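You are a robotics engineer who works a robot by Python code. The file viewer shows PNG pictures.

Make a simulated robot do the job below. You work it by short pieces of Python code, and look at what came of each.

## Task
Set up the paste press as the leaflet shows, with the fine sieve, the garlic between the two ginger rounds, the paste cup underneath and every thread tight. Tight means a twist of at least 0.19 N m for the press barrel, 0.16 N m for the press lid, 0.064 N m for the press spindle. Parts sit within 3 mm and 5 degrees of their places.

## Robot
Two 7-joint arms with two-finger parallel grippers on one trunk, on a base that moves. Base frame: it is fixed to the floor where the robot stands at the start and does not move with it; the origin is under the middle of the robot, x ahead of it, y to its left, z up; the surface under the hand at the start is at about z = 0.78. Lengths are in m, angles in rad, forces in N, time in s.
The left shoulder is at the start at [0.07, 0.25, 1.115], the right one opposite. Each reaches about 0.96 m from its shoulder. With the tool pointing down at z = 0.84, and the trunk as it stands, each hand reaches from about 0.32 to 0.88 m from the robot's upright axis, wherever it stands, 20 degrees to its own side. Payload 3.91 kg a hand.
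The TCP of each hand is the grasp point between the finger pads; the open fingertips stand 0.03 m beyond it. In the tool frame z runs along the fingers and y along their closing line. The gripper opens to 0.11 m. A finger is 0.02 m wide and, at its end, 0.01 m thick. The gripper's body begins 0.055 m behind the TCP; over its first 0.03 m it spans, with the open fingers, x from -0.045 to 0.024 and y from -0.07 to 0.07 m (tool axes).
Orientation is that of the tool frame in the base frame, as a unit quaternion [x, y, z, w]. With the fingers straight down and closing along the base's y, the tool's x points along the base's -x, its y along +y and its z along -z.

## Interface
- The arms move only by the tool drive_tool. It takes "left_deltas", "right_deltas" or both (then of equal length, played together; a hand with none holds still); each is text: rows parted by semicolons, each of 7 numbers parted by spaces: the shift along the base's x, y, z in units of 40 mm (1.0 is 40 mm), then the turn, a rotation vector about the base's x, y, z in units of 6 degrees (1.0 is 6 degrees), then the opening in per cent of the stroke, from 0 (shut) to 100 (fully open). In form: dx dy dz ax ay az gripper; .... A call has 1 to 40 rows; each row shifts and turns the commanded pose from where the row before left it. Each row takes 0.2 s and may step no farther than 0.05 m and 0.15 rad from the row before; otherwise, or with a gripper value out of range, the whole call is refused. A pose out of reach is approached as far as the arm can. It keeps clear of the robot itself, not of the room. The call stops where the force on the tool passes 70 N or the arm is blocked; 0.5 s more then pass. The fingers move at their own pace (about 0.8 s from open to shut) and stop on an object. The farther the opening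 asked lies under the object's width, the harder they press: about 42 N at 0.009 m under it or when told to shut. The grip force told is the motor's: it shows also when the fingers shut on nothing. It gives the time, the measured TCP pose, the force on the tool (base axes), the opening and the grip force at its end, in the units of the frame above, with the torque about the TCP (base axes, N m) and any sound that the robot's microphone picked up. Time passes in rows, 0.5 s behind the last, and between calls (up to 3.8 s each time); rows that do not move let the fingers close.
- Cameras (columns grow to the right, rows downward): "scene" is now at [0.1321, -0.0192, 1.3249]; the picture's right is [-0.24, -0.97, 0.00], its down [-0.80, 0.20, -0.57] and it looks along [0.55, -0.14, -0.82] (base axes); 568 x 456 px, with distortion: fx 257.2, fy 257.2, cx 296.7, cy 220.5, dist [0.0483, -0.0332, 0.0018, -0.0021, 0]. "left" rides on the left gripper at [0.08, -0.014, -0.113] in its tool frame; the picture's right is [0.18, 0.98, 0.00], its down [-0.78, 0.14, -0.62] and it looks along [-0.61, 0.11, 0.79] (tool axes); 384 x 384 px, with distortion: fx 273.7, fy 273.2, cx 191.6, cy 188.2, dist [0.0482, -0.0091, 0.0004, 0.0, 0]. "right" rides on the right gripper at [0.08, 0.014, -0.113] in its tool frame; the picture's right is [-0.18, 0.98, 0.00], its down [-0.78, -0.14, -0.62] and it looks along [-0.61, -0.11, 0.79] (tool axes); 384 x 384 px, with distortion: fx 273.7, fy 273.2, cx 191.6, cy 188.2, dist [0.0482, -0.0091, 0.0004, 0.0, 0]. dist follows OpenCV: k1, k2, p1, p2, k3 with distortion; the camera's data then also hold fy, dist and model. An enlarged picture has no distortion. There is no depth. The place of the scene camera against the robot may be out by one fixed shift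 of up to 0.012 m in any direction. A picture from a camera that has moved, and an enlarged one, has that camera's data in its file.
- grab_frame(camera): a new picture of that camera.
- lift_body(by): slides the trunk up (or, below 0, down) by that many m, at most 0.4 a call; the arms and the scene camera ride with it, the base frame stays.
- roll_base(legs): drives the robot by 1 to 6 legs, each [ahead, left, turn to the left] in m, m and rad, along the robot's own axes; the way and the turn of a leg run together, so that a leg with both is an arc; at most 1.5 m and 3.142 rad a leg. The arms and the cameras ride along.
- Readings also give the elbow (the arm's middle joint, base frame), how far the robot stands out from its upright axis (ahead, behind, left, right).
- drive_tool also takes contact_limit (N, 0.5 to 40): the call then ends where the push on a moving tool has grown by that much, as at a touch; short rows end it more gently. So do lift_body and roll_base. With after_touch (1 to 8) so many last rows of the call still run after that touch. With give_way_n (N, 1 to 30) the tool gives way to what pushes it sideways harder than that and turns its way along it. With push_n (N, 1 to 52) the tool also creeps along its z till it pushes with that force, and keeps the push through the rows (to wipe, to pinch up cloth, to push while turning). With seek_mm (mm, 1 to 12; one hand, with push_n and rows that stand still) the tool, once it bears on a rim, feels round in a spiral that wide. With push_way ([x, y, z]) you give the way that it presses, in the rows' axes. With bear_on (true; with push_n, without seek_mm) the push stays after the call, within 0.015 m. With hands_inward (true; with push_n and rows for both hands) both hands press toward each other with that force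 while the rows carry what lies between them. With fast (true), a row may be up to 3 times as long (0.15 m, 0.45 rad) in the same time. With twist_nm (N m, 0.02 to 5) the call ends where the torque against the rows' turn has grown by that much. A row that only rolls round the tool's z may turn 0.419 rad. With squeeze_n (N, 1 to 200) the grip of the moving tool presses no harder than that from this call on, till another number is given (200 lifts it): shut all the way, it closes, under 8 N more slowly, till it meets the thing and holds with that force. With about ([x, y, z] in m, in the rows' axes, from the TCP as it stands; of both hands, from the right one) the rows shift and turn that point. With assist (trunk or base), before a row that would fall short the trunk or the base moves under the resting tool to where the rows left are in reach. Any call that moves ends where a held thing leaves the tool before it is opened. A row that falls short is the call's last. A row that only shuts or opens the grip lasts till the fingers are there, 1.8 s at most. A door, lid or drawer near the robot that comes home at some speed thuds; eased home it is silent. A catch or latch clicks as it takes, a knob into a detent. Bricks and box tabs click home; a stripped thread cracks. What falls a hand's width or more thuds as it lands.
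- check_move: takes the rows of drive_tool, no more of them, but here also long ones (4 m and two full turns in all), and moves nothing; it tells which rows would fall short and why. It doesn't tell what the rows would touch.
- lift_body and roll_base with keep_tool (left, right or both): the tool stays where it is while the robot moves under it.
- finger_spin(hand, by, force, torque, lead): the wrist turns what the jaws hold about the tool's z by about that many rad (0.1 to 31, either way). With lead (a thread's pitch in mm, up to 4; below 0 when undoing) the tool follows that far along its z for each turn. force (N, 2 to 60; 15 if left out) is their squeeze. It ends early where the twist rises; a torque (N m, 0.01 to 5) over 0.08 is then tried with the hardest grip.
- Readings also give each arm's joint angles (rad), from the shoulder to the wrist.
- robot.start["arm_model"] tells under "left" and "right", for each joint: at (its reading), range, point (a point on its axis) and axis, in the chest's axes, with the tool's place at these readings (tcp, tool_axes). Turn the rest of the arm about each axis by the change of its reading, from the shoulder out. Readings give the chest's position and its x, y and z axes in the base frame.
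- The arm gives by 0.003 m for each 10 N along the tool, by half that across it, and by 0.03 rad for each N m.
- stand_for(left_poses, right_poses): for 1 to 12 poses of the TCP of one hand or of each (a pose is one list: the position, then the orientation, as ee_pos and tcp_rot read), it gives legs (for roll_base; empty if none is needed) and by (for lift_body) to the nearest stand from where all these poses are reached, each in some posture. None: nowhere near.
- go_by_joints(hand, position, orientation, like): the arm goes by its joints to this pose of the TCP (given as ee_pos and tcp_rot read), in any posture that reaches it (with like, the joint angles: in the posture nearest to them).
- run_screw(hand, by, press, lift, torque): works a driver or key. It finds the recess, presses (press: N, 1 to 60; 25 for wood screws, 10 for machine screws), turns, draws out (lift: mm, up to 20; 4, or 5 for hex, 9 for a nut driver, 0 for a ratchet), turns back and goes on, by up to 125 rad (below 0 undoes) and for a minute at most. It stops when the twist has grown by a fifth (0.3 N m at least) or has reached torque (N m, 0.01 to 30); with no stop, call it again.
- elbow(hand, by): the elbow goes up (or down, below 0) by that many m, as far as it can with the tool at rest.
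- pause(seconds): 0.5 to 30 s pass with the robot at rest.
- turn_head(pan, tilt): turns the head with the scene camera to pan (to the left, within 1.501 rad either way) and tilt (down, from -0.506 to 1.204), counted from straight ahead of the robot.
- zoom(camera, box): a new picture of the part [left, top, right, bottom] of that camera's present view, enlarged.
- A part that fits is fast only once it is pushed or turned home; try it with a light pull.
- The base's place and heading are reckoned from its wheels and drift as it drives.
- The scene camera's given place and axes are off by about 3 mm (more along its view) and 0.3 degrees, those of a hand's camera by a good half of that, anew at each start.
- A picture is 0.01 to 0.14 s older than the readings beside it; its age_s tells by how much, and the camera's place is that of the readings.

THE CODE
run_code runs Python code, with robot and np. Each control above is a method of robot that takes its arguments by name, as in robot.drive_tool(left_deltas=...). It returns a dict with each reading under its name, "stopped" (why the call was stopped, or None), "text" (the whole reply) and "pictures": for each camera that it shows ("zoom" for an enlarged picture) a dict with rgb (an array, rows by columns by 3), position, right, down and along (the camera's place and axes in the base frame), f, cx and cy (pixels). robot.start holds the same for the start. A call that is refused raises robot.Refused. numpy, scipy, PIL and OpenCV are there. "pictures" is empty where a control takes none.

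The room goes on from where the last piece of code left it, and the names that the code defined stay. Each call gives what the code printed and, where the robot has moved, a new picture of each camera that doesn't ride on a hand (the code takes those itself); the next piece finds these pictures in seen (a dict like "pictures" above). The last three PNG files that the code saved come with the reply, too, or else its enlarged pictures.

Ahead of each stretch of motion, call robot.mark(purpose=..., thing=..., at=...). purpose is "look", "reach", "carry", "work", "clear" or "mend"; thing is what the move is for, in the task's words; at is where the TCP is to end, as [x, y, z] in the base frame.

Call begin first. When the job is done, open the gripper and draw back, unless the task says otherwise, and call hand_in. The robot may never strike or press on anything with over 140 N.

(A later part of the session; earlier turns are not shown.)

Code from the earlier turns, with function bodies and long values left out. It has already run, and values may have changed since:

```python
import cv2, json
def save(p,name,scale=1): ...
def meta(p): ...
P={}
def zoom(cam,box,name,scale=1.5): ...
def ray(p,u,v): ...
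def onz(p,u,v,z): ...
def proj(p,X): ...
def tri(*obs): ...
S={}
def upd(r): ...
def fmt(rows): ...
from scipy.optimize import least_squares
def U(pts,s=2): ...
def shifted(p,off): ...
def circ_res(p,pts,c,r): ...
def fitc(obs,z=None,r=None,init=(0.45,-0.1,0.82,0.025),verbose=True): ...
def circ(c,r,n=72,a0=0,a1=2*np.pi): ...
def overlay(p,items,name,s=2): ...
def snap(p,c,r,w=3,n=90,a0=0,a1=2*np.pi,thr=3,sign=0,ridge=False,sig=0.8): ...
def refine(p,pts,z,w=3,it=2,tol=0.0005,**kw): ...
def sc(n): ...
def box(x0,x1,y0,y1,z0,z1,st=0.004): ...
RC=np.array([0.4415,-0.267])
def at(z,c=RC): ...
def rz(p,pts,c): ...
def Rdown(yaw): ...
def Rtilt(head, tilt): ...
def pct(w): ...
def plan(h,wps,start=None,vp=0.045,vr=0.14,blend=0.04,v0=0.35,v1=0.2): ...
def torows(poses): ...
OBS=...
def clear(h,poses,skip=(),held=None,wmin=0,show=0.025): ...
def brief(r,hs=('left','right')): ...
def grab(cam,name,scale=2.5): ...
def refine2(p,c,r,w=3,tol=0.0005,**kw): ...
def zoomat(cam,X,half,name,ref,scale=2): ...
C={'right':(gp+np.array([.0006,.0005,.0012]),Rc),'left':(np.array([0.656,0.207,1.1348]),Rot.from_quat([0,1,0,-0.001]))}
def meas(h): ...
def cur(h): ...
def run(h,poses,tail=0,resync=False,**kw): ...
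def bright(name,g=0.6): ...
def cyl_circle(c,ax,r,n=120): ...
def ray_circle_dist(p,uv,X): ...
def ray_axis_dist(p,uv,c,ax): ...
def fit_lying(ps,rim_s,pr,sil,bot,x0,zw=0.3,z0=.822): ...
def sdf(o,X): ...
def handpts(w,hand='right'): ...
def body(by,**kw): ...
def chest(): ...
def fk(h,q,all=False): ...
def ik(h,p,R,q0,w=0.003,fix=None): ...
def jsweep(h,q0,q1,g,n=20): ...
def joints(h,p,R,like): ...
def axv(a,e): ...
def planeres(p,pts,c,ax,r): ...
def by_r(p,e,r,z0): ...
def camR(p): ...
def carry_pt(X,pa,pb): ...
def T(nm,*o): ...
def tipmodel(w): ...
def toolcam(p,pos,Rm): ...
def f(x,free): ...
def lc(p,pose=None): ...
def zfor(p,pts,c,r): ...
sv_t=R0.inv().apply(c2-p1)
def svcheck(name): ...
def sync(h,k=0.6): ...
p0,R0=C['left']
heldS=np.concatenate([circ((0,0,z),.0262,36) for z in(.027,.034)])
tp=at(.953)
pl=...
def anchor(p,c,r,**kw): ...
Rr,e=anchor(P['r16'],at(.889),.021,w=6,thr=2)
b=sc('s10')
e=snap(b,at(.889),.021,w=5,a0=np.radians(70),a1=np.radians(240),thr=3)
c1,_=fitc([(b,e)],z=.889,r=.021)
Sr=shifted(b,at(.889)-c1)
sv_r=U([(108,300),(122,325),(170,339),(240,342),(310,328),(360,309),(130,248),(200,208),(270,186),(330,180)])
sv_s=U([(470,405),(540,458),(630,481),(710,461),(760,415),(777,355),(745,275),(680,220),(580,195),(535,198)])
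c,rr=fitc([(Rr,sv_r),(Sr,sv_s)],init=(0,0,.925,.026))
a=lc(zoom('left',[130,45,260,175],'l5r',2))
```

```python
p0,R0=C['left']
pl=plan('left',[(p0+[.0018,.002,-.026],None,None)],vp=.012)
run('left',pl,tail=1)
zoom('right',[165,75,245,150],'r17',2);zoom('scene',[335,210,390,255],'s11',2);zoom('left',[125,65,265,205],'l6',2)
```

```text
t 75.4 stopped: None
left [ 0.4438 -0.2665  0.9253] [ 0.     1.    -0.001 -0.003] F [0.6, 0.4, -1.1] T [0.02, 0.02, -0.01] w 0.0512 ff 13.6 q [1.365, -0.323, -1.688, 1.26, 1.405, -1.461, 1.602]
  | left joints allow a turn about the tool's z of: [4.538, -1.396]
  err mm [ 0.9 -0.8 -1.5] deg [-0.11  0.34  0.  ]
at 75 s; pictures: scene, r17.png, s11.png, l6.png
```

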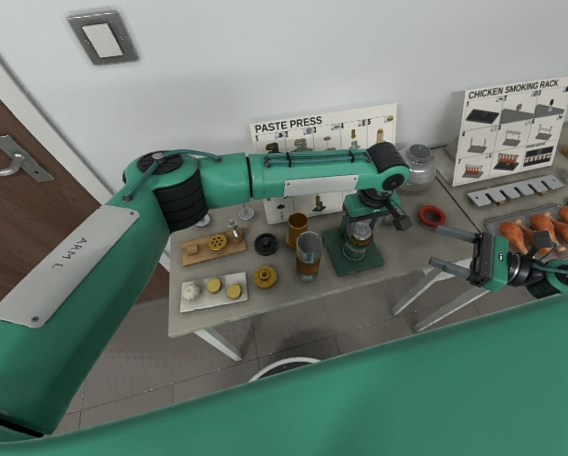

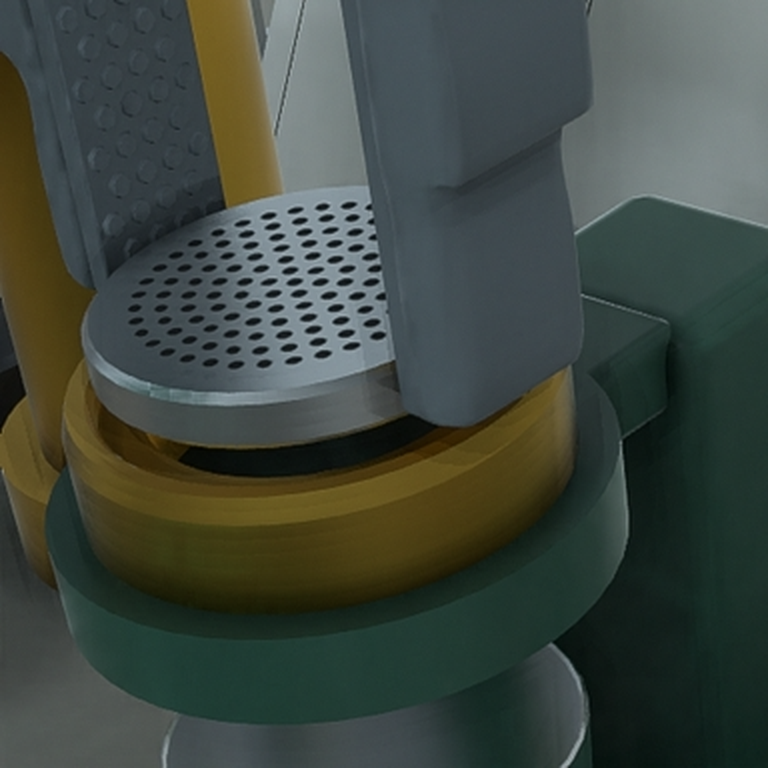

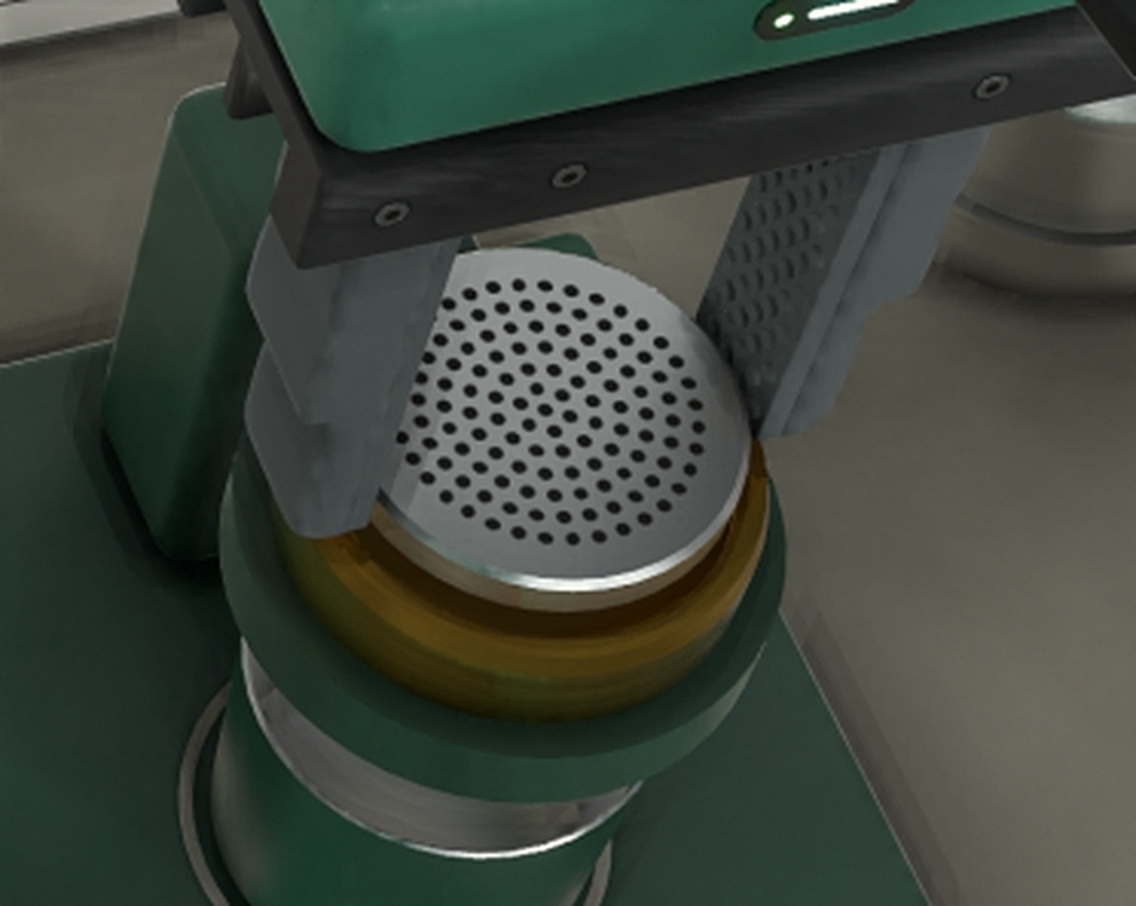

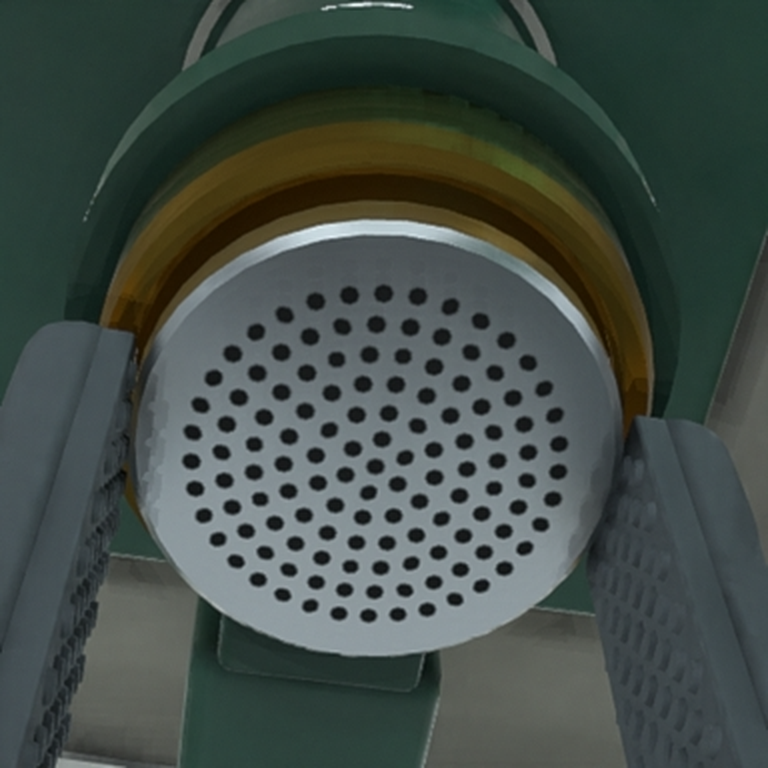

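```python
views={'L':(lc(P['l6']),U([(140,330),(175,262),(240,205),(310,180),(385,173),(460,186),(540,235),(595,305),(622,385)]),U([(190,272),(250,230),(320,205),(385,200),(450,212),(520,245)])),
'R':(P['r17'],U([(86,400),(105,438),(150,463),(210,476),(290,477),(370,465),(430,444)]),U([(92,385),(120,417),(170,438),(230,446),(310,441),(380,425)])),
'S':(sc('s11'),U([(365,535),(410,585),(480,620),(560,637),(640,622),(700,585),(735,535)]),U([(378,525),(430,572),(500,602),(570,611),(640,598),(700,560)]))}
obs=[]
for k,(p,rec,sb) in views.items():
    print(k,end=' free r: ');fitc([(p,rec)],z=.8915)
    c1,_=fitc([(p,rec)],z=.8915,r=.0268);obs.append((shifted(p,at(.8915)-c1),sb))
    fitc([obs[-1]],z=.895,r=.0261)
c,_=fitc(obs,r=.0261,init=(0,0,.895,.0261));print((c[:2]-RC)*1000)
```

```text
L free r: c [ 0.4409 -0.266   0.8915] r 0.0267 rms mm 0.21
c [ 0.4411 -0.266   0.8915] r 0.0268 rms mm 0.21
c [ 0.4422 -0.267   0.895 ] r 0.0261 rms mm 0.03
R free r: c [ 0.4445 -0.2667  0.8915] r 0.029 rms mm 0.11
c [ 0.4422 -0.2677  0.8915] r 0.0268 rms mm 0.42
c [ 0.442  -0.2664  0.895 ] r 0.0261 rms mm 0.12
S free r: c [ 0.4404 -0.2662  0.8915] r 0.0263 rms mm 0.14
c [ 0.441  -0.2663  0.8915] r 0.0268 rms mm 0.19
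c [ 0.4424 -0.2668  0.895 ] r 0.0261 rms mm 0.09
c [ 0.4422 -0.2669  0.8951] r 0.0261 rms mm 0.19
[0.66667044 0.12135816]
at 75 s; pictures: none, as the robot has not moved
```

```python
p0,R0=C['left']
pl=[(p0,R0,0.)]+[(p0+np.array([-.0007,-.0001,-z]),R0,0.) for z in(.001,.002,.003,.004,.005,.006,.007,.008,.009)]
run('left',pl,contact_limit=3)
zoom('right',[165,75,245,150],'r17',2);zoom('scene',[335,210,390,255],'s11',2);zoom('left',[125,65,265,205],'l6',2)
```

```text
t 77.3 stopped: stopped in row 7 (left hand): the force on the tool changed by as much as was asked; the commanded pose now lies on the row's line, as far along as the tool got
left [ 0.4439 -0.2659  0.9215] [ 0.     1.    -0.001 -0.003] F [-0.7, -0.8, 0.6] T [0.02, 0.04, 0.0] w 0.0512 ff 13.0 q [1.36, -0.321, -1.691, 1.258, 1.4, -1.456, 1.6]
  | left joints allow a turn about the tool's z of: [4.538, -1.396]
  | stopped in row 7 (left hand): the force on the tool changed by as much as was asked; the commanded pose now lies on the row's line, as far along as the tool got
  err mm [ 1.7 -0.1  3.7] deg [-0.11  0.34  0.  ]
at 77 s; pictures: scene, r17.png, s11.png, l6.png
```

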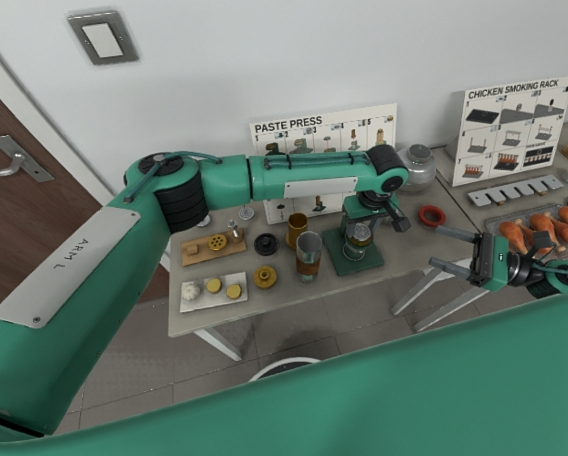

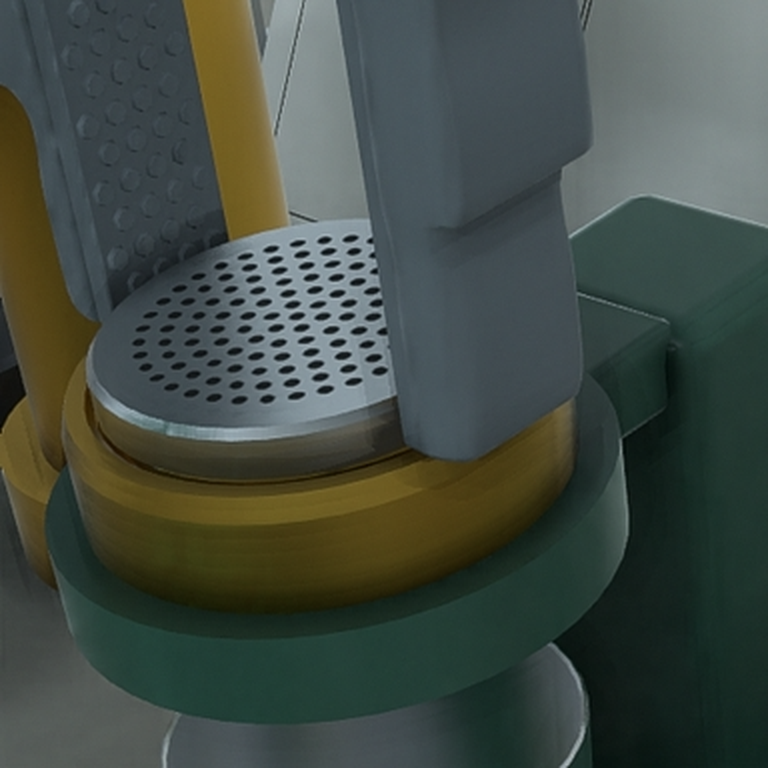

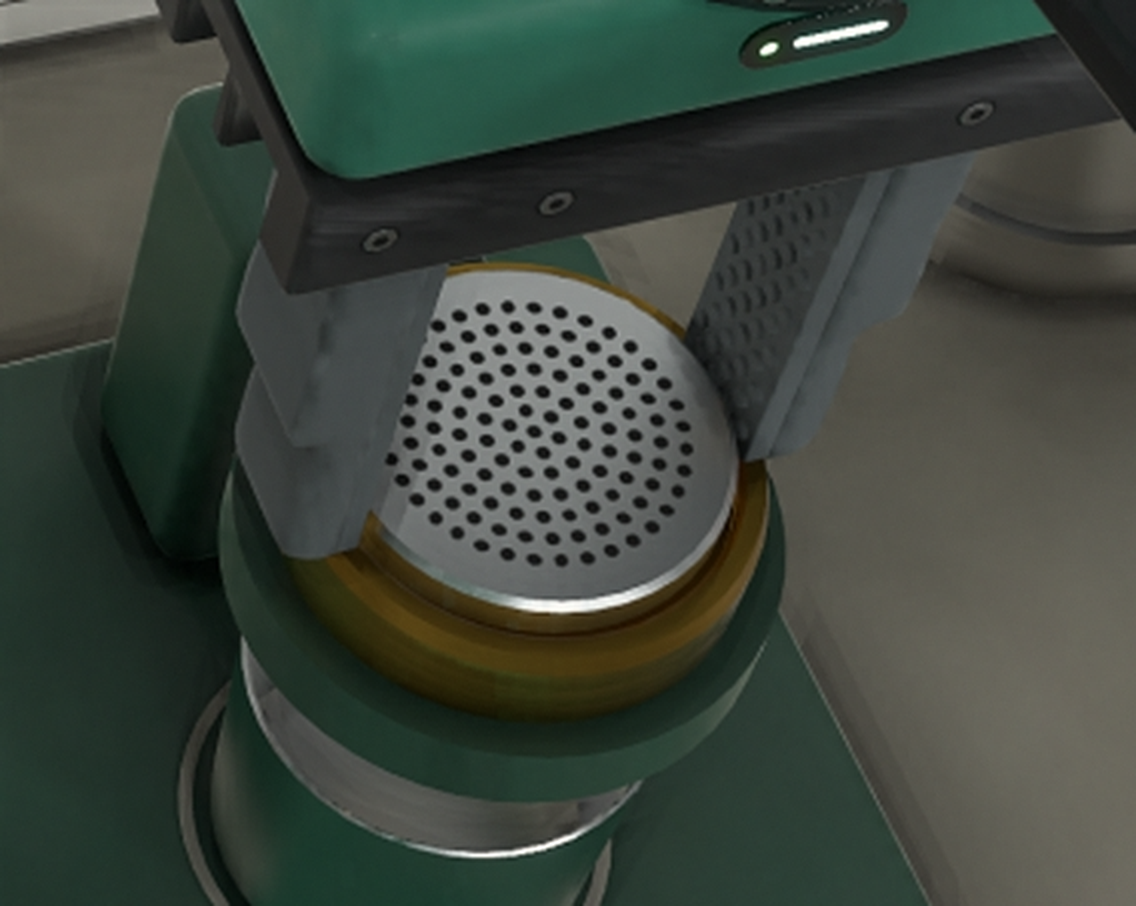

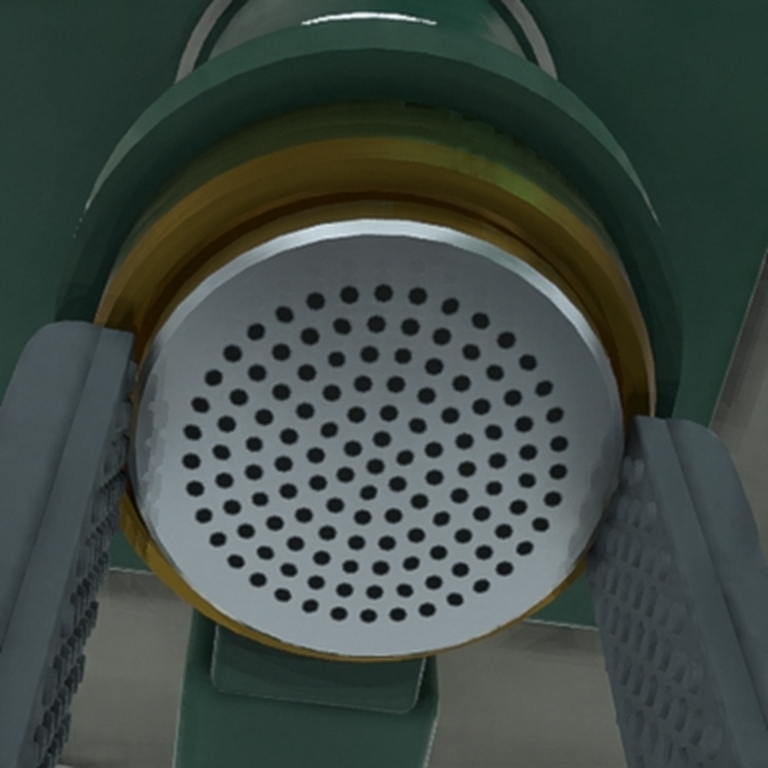

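```python
p=views['R'][0];c1,_=fitc([(p,views['R'][1])],z=.8915,r=.0268,verbose=False);oR=at(.8915)-c1
p=views['S'][0];c1,_=fitc([(p,views['S'][1])],z=.8915,r=.0268,verbose=False);oS=at(.8915)-c1
def samecam(new,ref):
    q=dict(new)
    for k in('position','right','down','along'): q[k]=ref[k]
    return q
RREF=shifted(views['R'][0],oR);SREF=shifted(views['S'][0],oS)
before=tri((samecam(views['R'][0],RREF),*U((284,286))),(samecam(views['S'][0],SREF),*U((546,411))))
now=tri((samecam(P['r17'],RREF),*U((287,321))),(samecam(P['s11'],SREF),*U((534,432))))
print(before,now,1000*(now[0]-before[0]))
zoom('right',[170,100,230,135],'r18',2.5);bright('r18.png',.7)
zoom('left',[128,95,258,150],'l7',2.5);bright('l7.png',.6)
```

```text
(array([ 0.44099023, -0.2660506 ,  0.90162751]), [np.float64(0.000869347525977549), np.float64(0.0008693475259774902)]) (array([ 0.44095307, -0.26541357,  0.89696818]), [np.float64(0.0008487386629964981), np.float64(0.0008487386629966525)]) [-0.03715803  0.63703097 -4.65932087]
at 77 s; pictures: r18.png, l7.png
```

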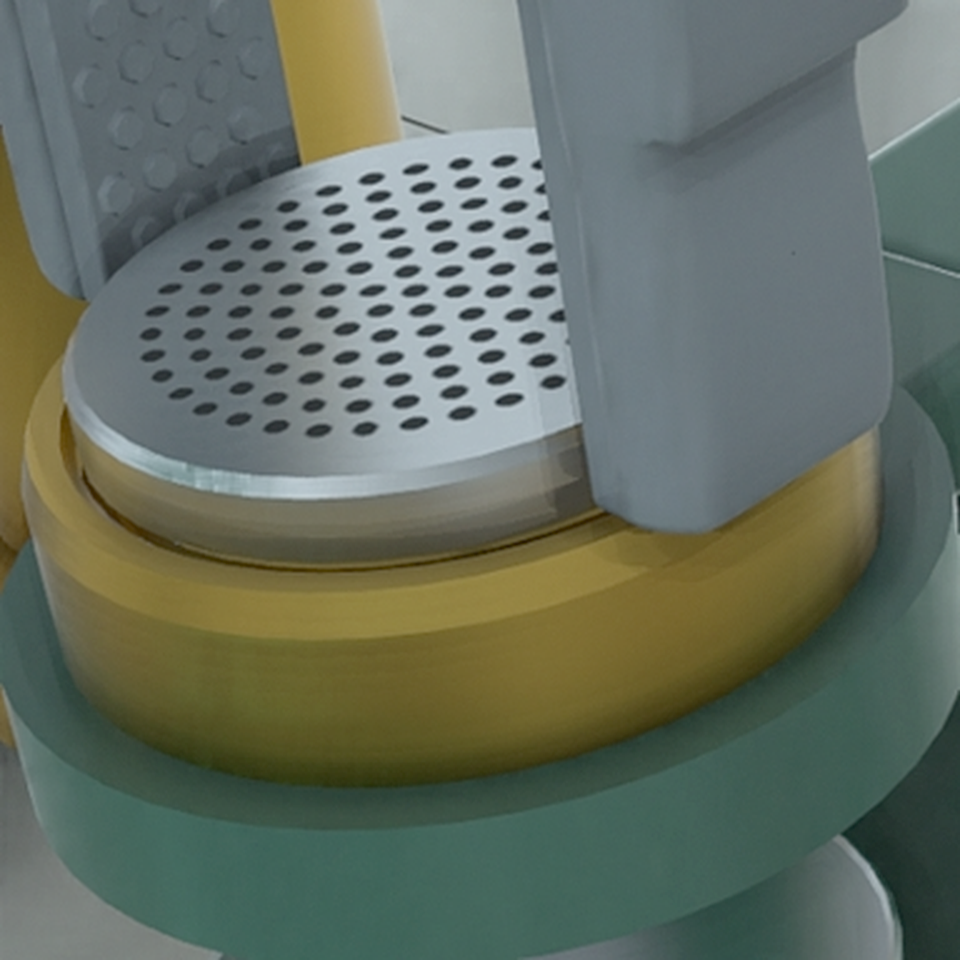

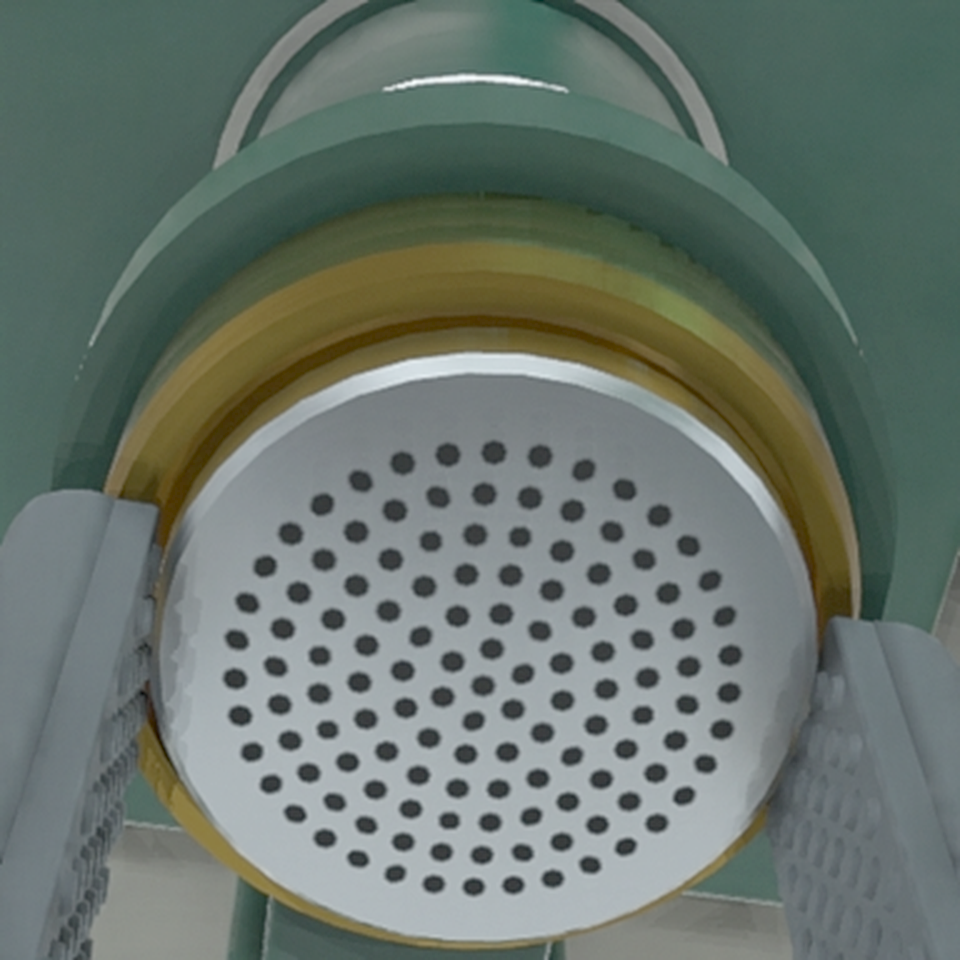

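```python
p0,R0=C['left']
pl=[(p0,R0,0.)]+[(p0+np.array(d),R0,0.) for d in([-.0005,-.0005,0],[-.0009,-.001,0],[-.0009,-.001,-.0008],[-.0009,-.001,-.0016],[-.0009,-.001,-.0024],[-.0009,-.001,-.0032],[-.0009,-.001,-.004])]
run('left',pl,contact_limit=3.5)
zoom('right',[165,75,245,150],'r17',2);zoom('scene',[335,210,390,255],'s11',2);zoom('left',[125,65,265,205],'l6',2)
```

```text
t 79.1 stopped: stopped in row 7 (left hand): the force on the tool changed by as much as was asked; the commanded pose now lies on the row's line, as far along as the tool got
left [ 0.4428 -0.2663  0.9229] [ 0.     1.     0.    -0.003] F [-0.1, -1.2, 0.1] T [0.02, -0.01, 0.01] w 0.0512 ff 13.3 q [1.358, -0.323, -1.691, 1.258, 1.398, -1.457, 1.604]
  | left joints allow a turn about the tool's z of: [4.538, -1.396]
  | stopped in row 7 (left hand): the force on the tool changed by as much as was asked; the commanded pose now lies on the row's line, as far along as the tool got
  err mm [-0.2  0.6  5.4] deg [ 0.11  0.   -0.  ]
at 79 s; pictures: scene, r17.png, s11.png, l6.png
```

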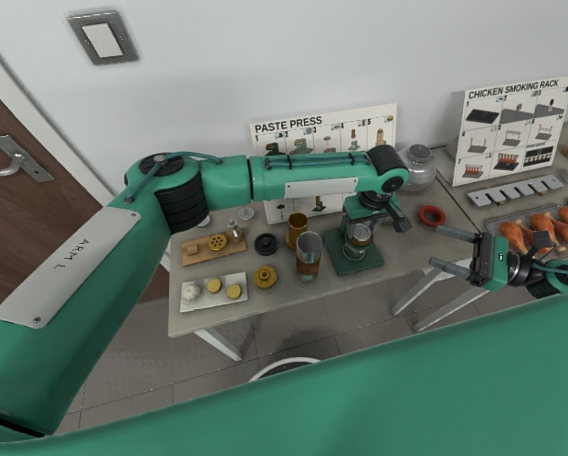

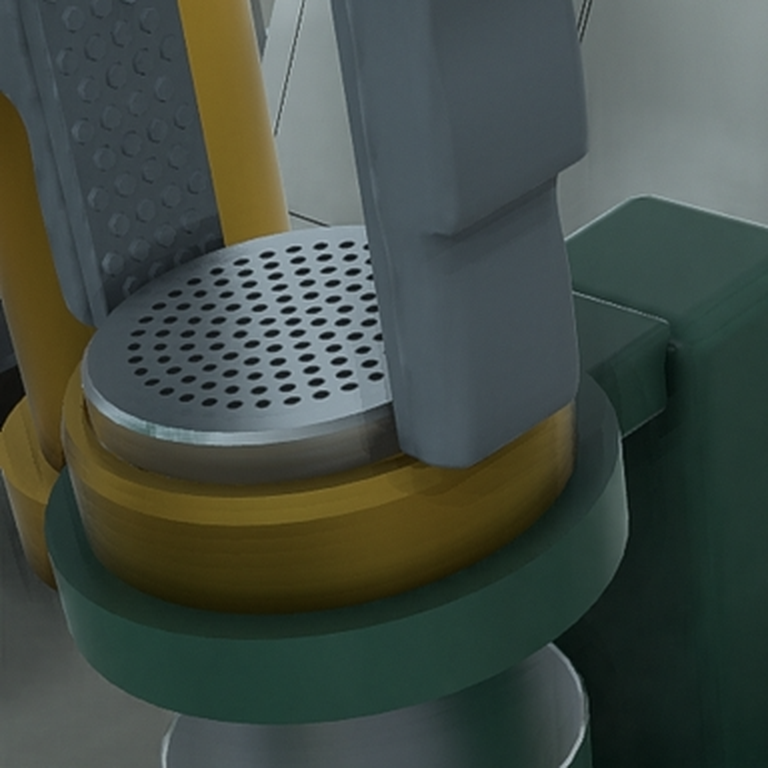

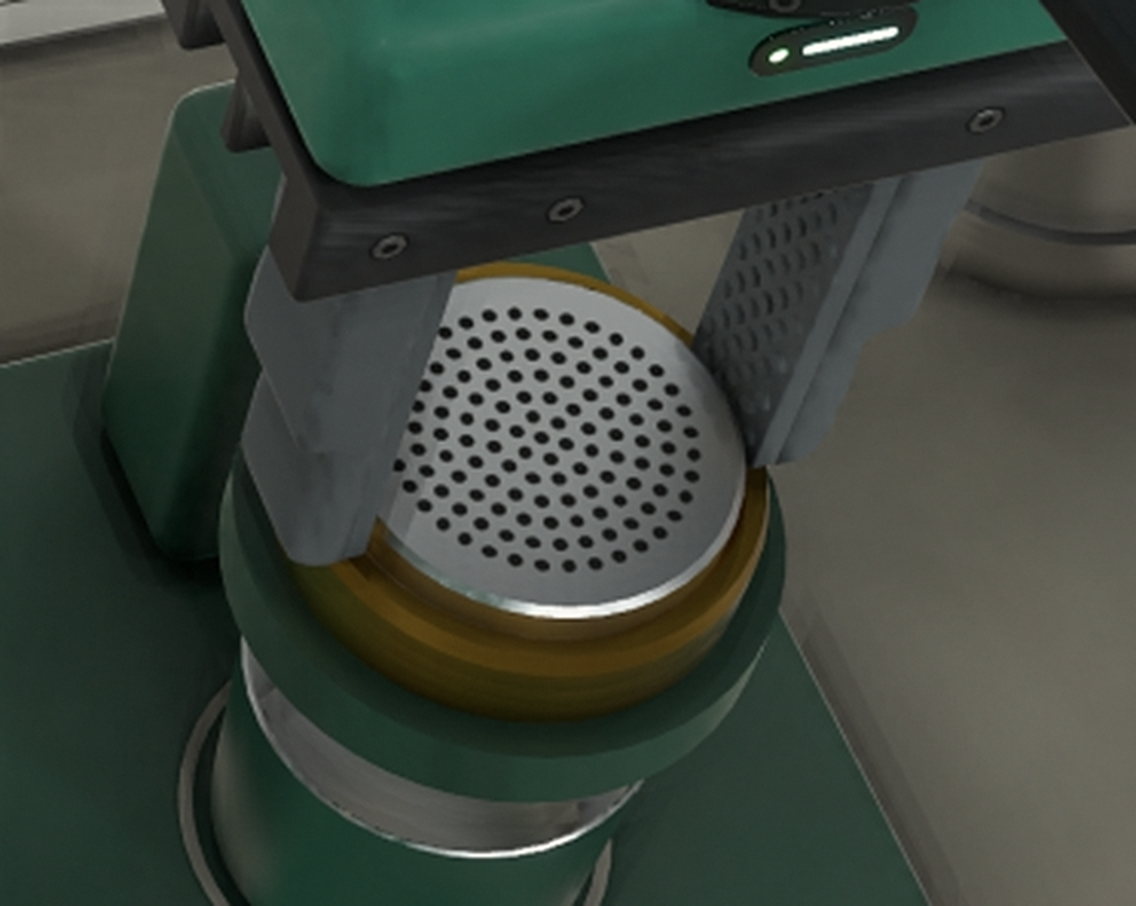

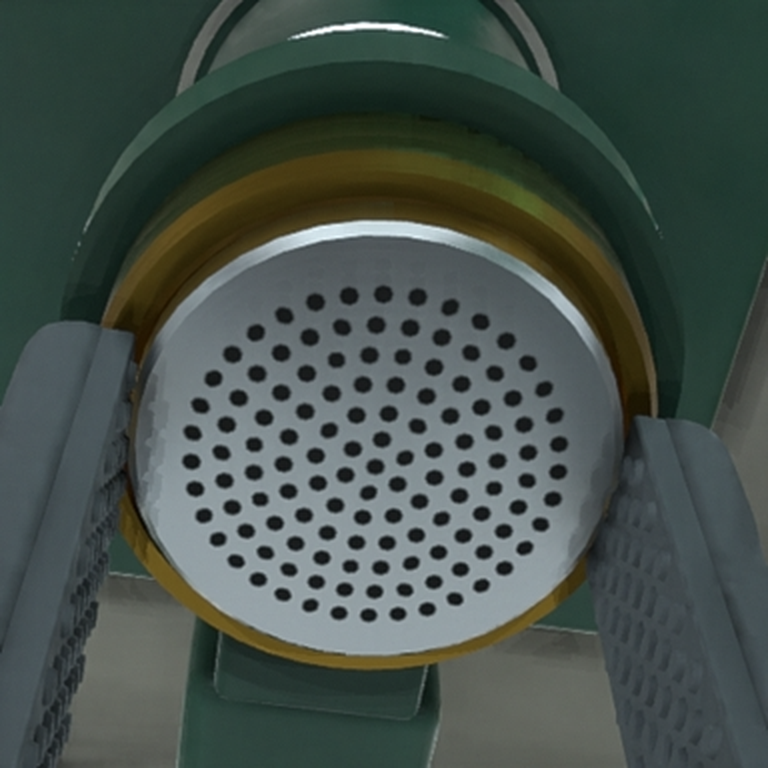

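```python
now2=tri((samecam(P['r17'],RREF),*U((282,327))),(samecam(P['s11'],SREF),*U((541,439))));print(1000*(now2[0]-before[0]))
p0,R0=C['left'];robot.mark(purpose='clear',thing='fine sieve',at=list(map(float,p0+[0,0,.02])))
pl=[(p0,R0,0.),(p0,R0,pct(.056)),(p0,R0,pct(.058)),(p0,R0,pct(.062)),(p0+[0,0,.006],R0,pct(.066)),(p0+[0,0,.02],R0,pct(.072))]
run('left',pl)
zoom('right',[165,75,245,150],'r17',2);zoom('scene',[335,210,390,255],'s11',2);zoom('left',[125,55,265,195],'l6',2)
```

```text
[-1.24977607  0.16050248 -4.70620333]
t 80.8 stopped: None
left [ 0.4414 -0.2648  0.943 ] [ 0.     1.     0.002 -0.001] F [0.0, -0.1, 0.5] T [-0.01, -0.02, -0.04] w 0.0718 ff 0.0 q [1.382, -0.319, -1.662, 1.281, 1.41, -1.489, 1.613]
  | left joints allow a turn about the tool's z of: [4.538, -1.396]
  err mm [-1.4  1.5  0.1] deg [ 0.23 -0.23 -0.  ]
at 81 s; pictures: scene, r17.png, s11.png, l6.png
```

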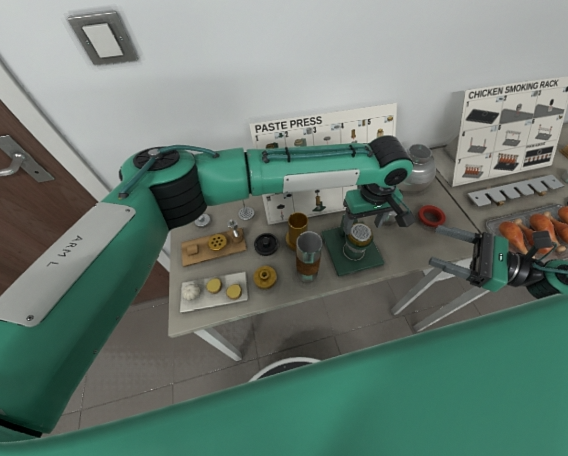

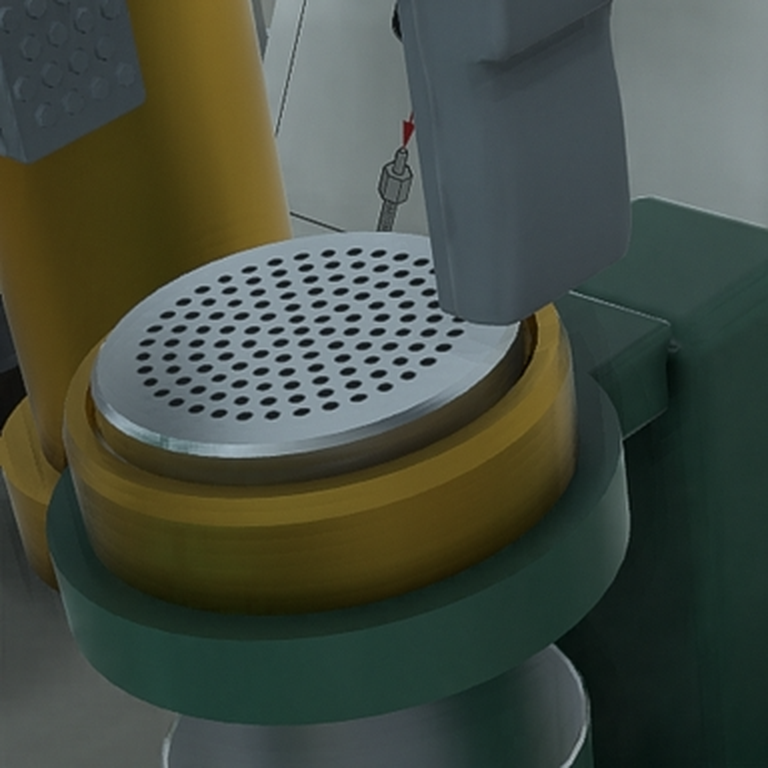

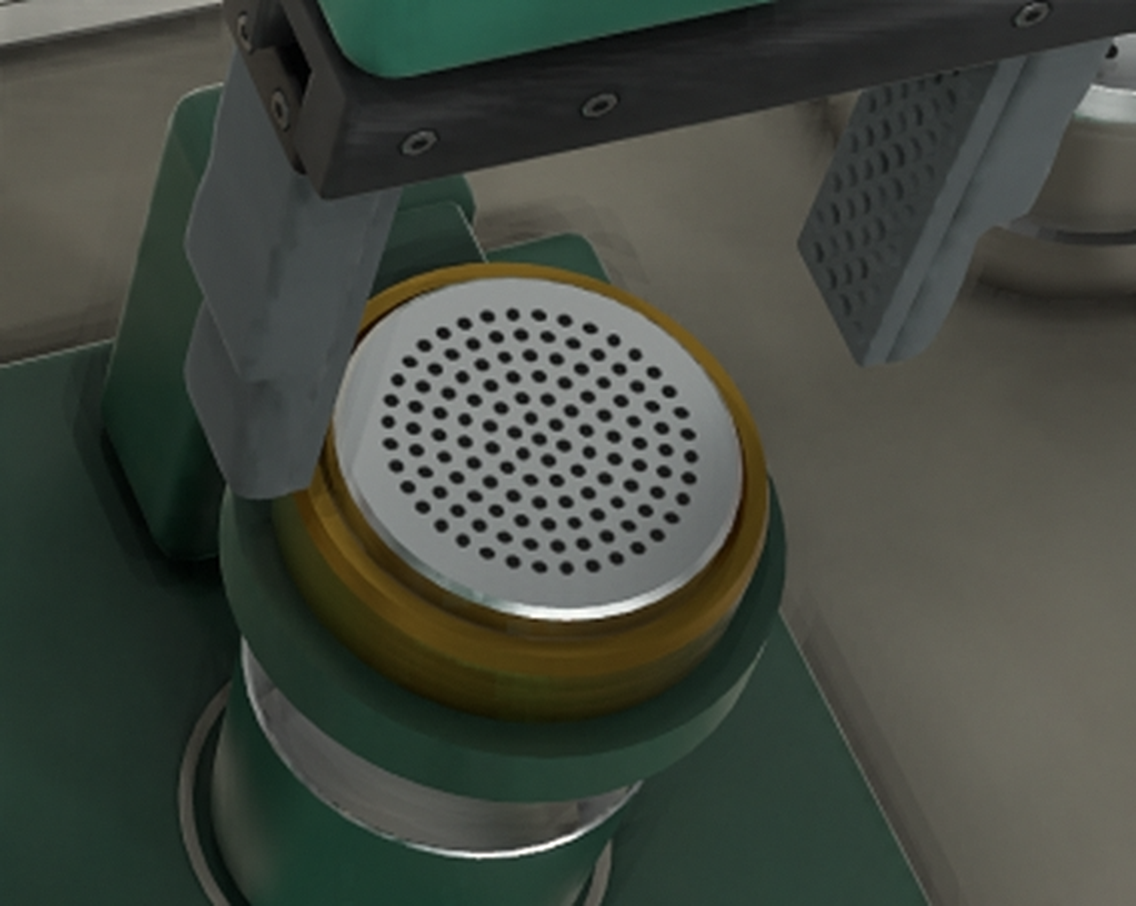

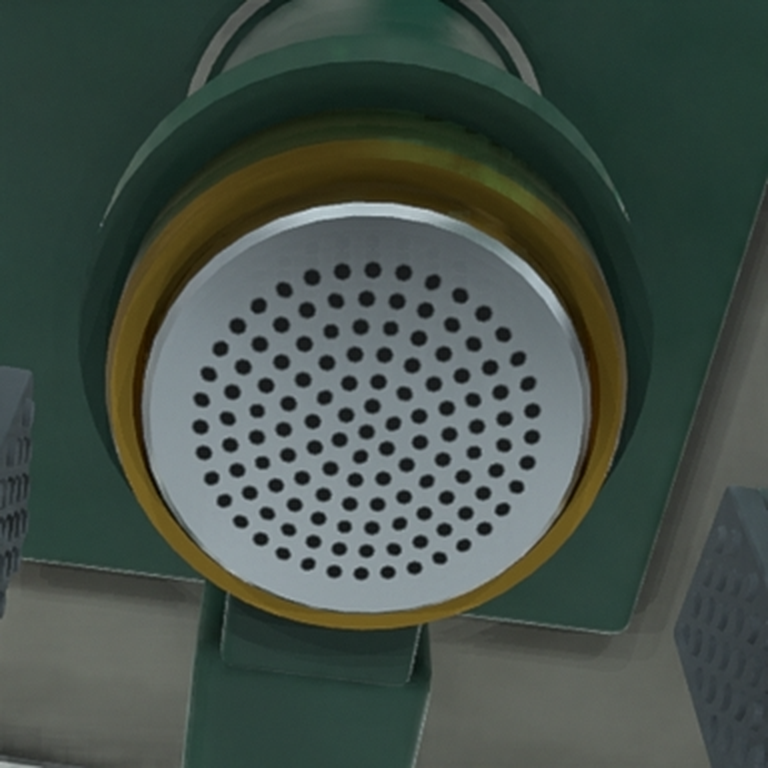

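```python
now3=tri((samecam(P['r17'],RREF),*U((292,335))),(samecam(P['s11'],SREF),*U((539,440))));print(1000*(now3[0]-before[0]))
def fit_tilt(obs,r,c0):
    def f(x):
        n=np.array([x[3],x[4],1]);n/=np.linalg.norm(n);return np.concatenate([planeres(p,e,x[:3],n,r) for p,e in obs])
    s=least_squares(f,[*c0,0,0],x_scale=[.001]*3+[.02]*2,loss='soft_l1',f_scale=.0002);print('c',np.round(s.x[:3],4),'tilt deg',np.round(np.degrees(s.x[3:]),2),'rms',round(1000*np.std(s.fun),2));return s.x
def blobs(p,c,rlo,rhi,thr=60):
    im=np.asarray(p['rgb']).astype(np.uint8).mean(2);n,lab,st,cen=cv2.connectedComponentsWithStats((im<thr).astype(np.uint8))
    out=[x for x,s in zip(cen,st) if 4<s[4]<120 and rlo<np.linalg.norm(onz(p,*x,c[2])[:2]-c[:2])<rhi];return np.array(out)
a=lc(P['l6']);c=onz(a,*U((366,431)),.8945);eb=blobs(a,c,.0185,.0215);print(len(eb));c_,r_=fitc([(a,eb)],z=.8945)
b=samecam(P['r17'],RREF);c=onz(b,*U((292,335)),.8952);er=blobs(b,c,.0183,.022,80);print(len(er));fit_tilt([(b,er)],r_,c);fit_tilt([(a,eb)],r_,c_)
a2=lc(P['l5r']);grab('left','l8')
a=lc(zoomat('left',(.5206,-.118,.84),70,'l8b',lc(P['l8'])))
overlay(a,[circ((.5206,-.118,.889),.0273),circ((.5206,-.118,.80),.036),circ((.5206,-.118,.78),.036)],'o1.png')
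```

```text
[-0.41899708 -0.22079288 -6.14111862]
36
c [ 0.4427 -0.2669  0.8945] r 0.0194 rms mm 0.03
22
c [ 0.4425 -0.2647  0.8941] tilt deg [-0.01  0.38] rms 0.11
c [ 0.4427 -0.2669  0.8945] tilt deg [-0.02 -0.07] rms 0.04
at 81 s; pictures: l8.png, l8b.png, o1.png
```

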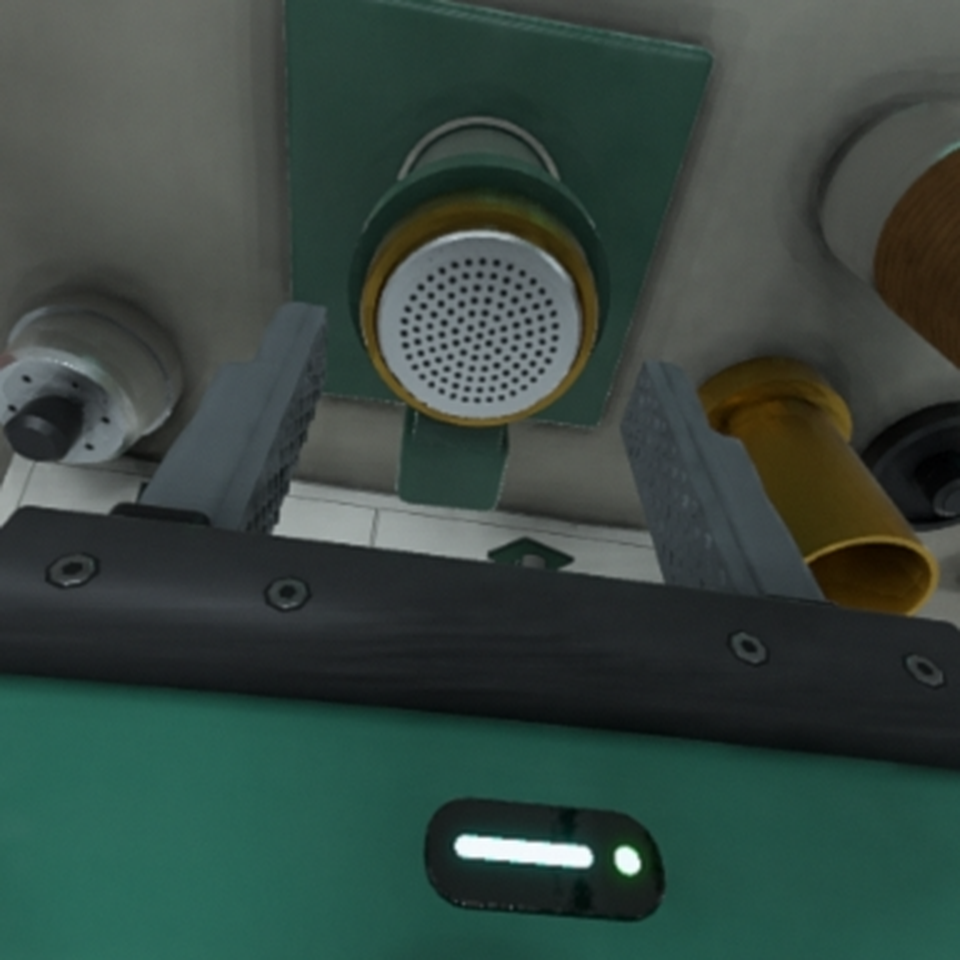

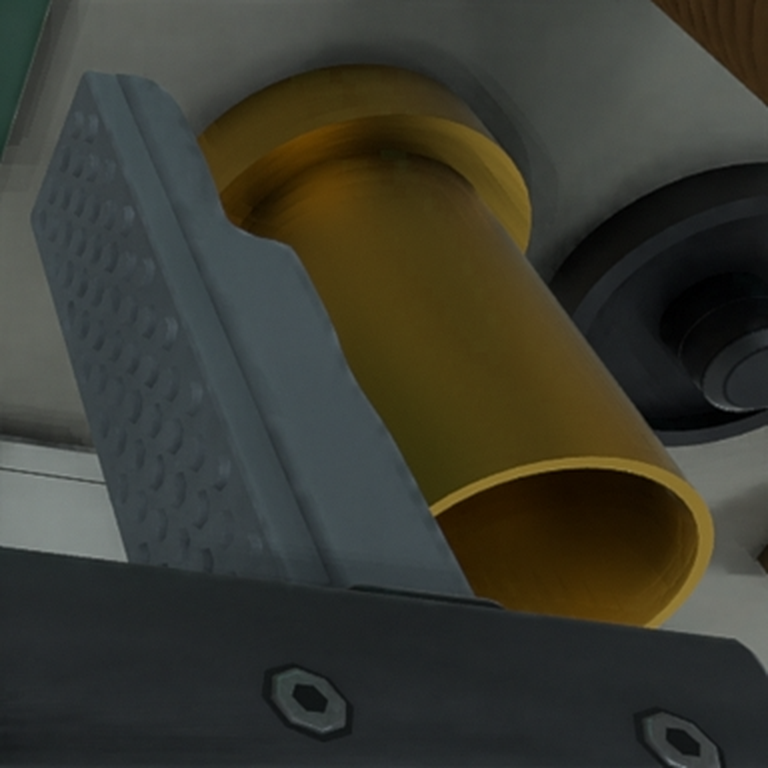

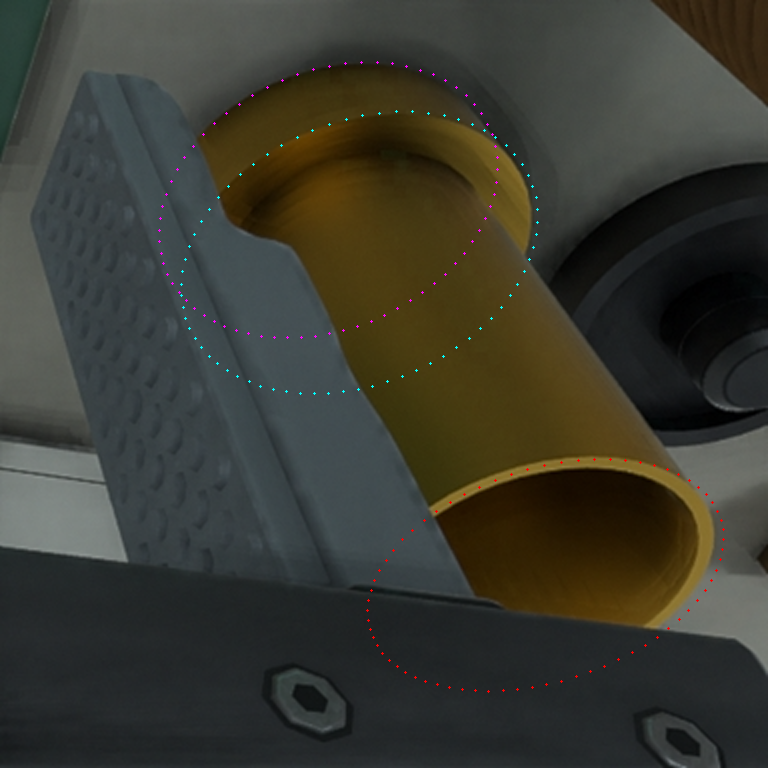

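```python
sync('left');OBS['ring']=('c',.4415,-.267,.032,.864,.896)
bc=np.array([.5206,-.1185,.889]);p0,R0=C['left']
pl=plan('left',[(np.array([.485,-.21,.975]),Rdown(35),pct(.076),.05),(bc+[0,0,.052],Rdown(68),pct(.076))])
clear('left',pl,show=.04);print(robot.check_move(left_deltas=fmt(torows(pl)))['text'])
robot.mark(purpose='reach',thing='press barrel',at=[.5206,-.1185,.876])
run('left',pl);sync('left')
grab('left','l9');a=lc(zoomat('left',bc,65,'l9b',lc(P['l9'])))
c,rr,e=refine2(a,bc,.0272,w=10,sign=-1,thr=3);cb=by_r(a,e,.0272,.889)
overlay(a,[circ(cb,.0272),circ(cb,.0245),circ((cb[0],cb[1],cb[2]-.089),.0352)],'o1.png')
```

```text
rows 11 clear: {'tumbler': (np.float64(19.0), 7, 'fing'), 'barrel': (np.float64(23.4), 10, 'tip'), 'collar': (np.float64(37.1), 0, 'tip'), 'ring': (np.float64(18.2), 0, 'tip')}
every row is in reach
t 83.8 stopped: None
left [ 0.5209 -0.1202  0.9382] [-0.559  0.829  0.004  0.002] F [-1.0, 0.1, 0.3] T [0.01, 0.02, 0.0] w 0.0755 ff 0.1 q [1.354, 0.04, -1.599, 1.496, 1.356, -1.524, 2.651]
  | left joints allow a turn about the tool's z of: [5.585, -0.349]
  err mm [ 0.3 -1.7 -2.8] deg [ 0.51  0.07 -0.02]
52 pts c [ 0.5197 -0.1206  0.889 ] r 0.0269 rms 0.11
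c [ 0.5198 -0.1197  0.8871] r 0.0272 rms mm 0.11
at 84 s; pictures: scene, l9.png, l9b.png, o1.png
```

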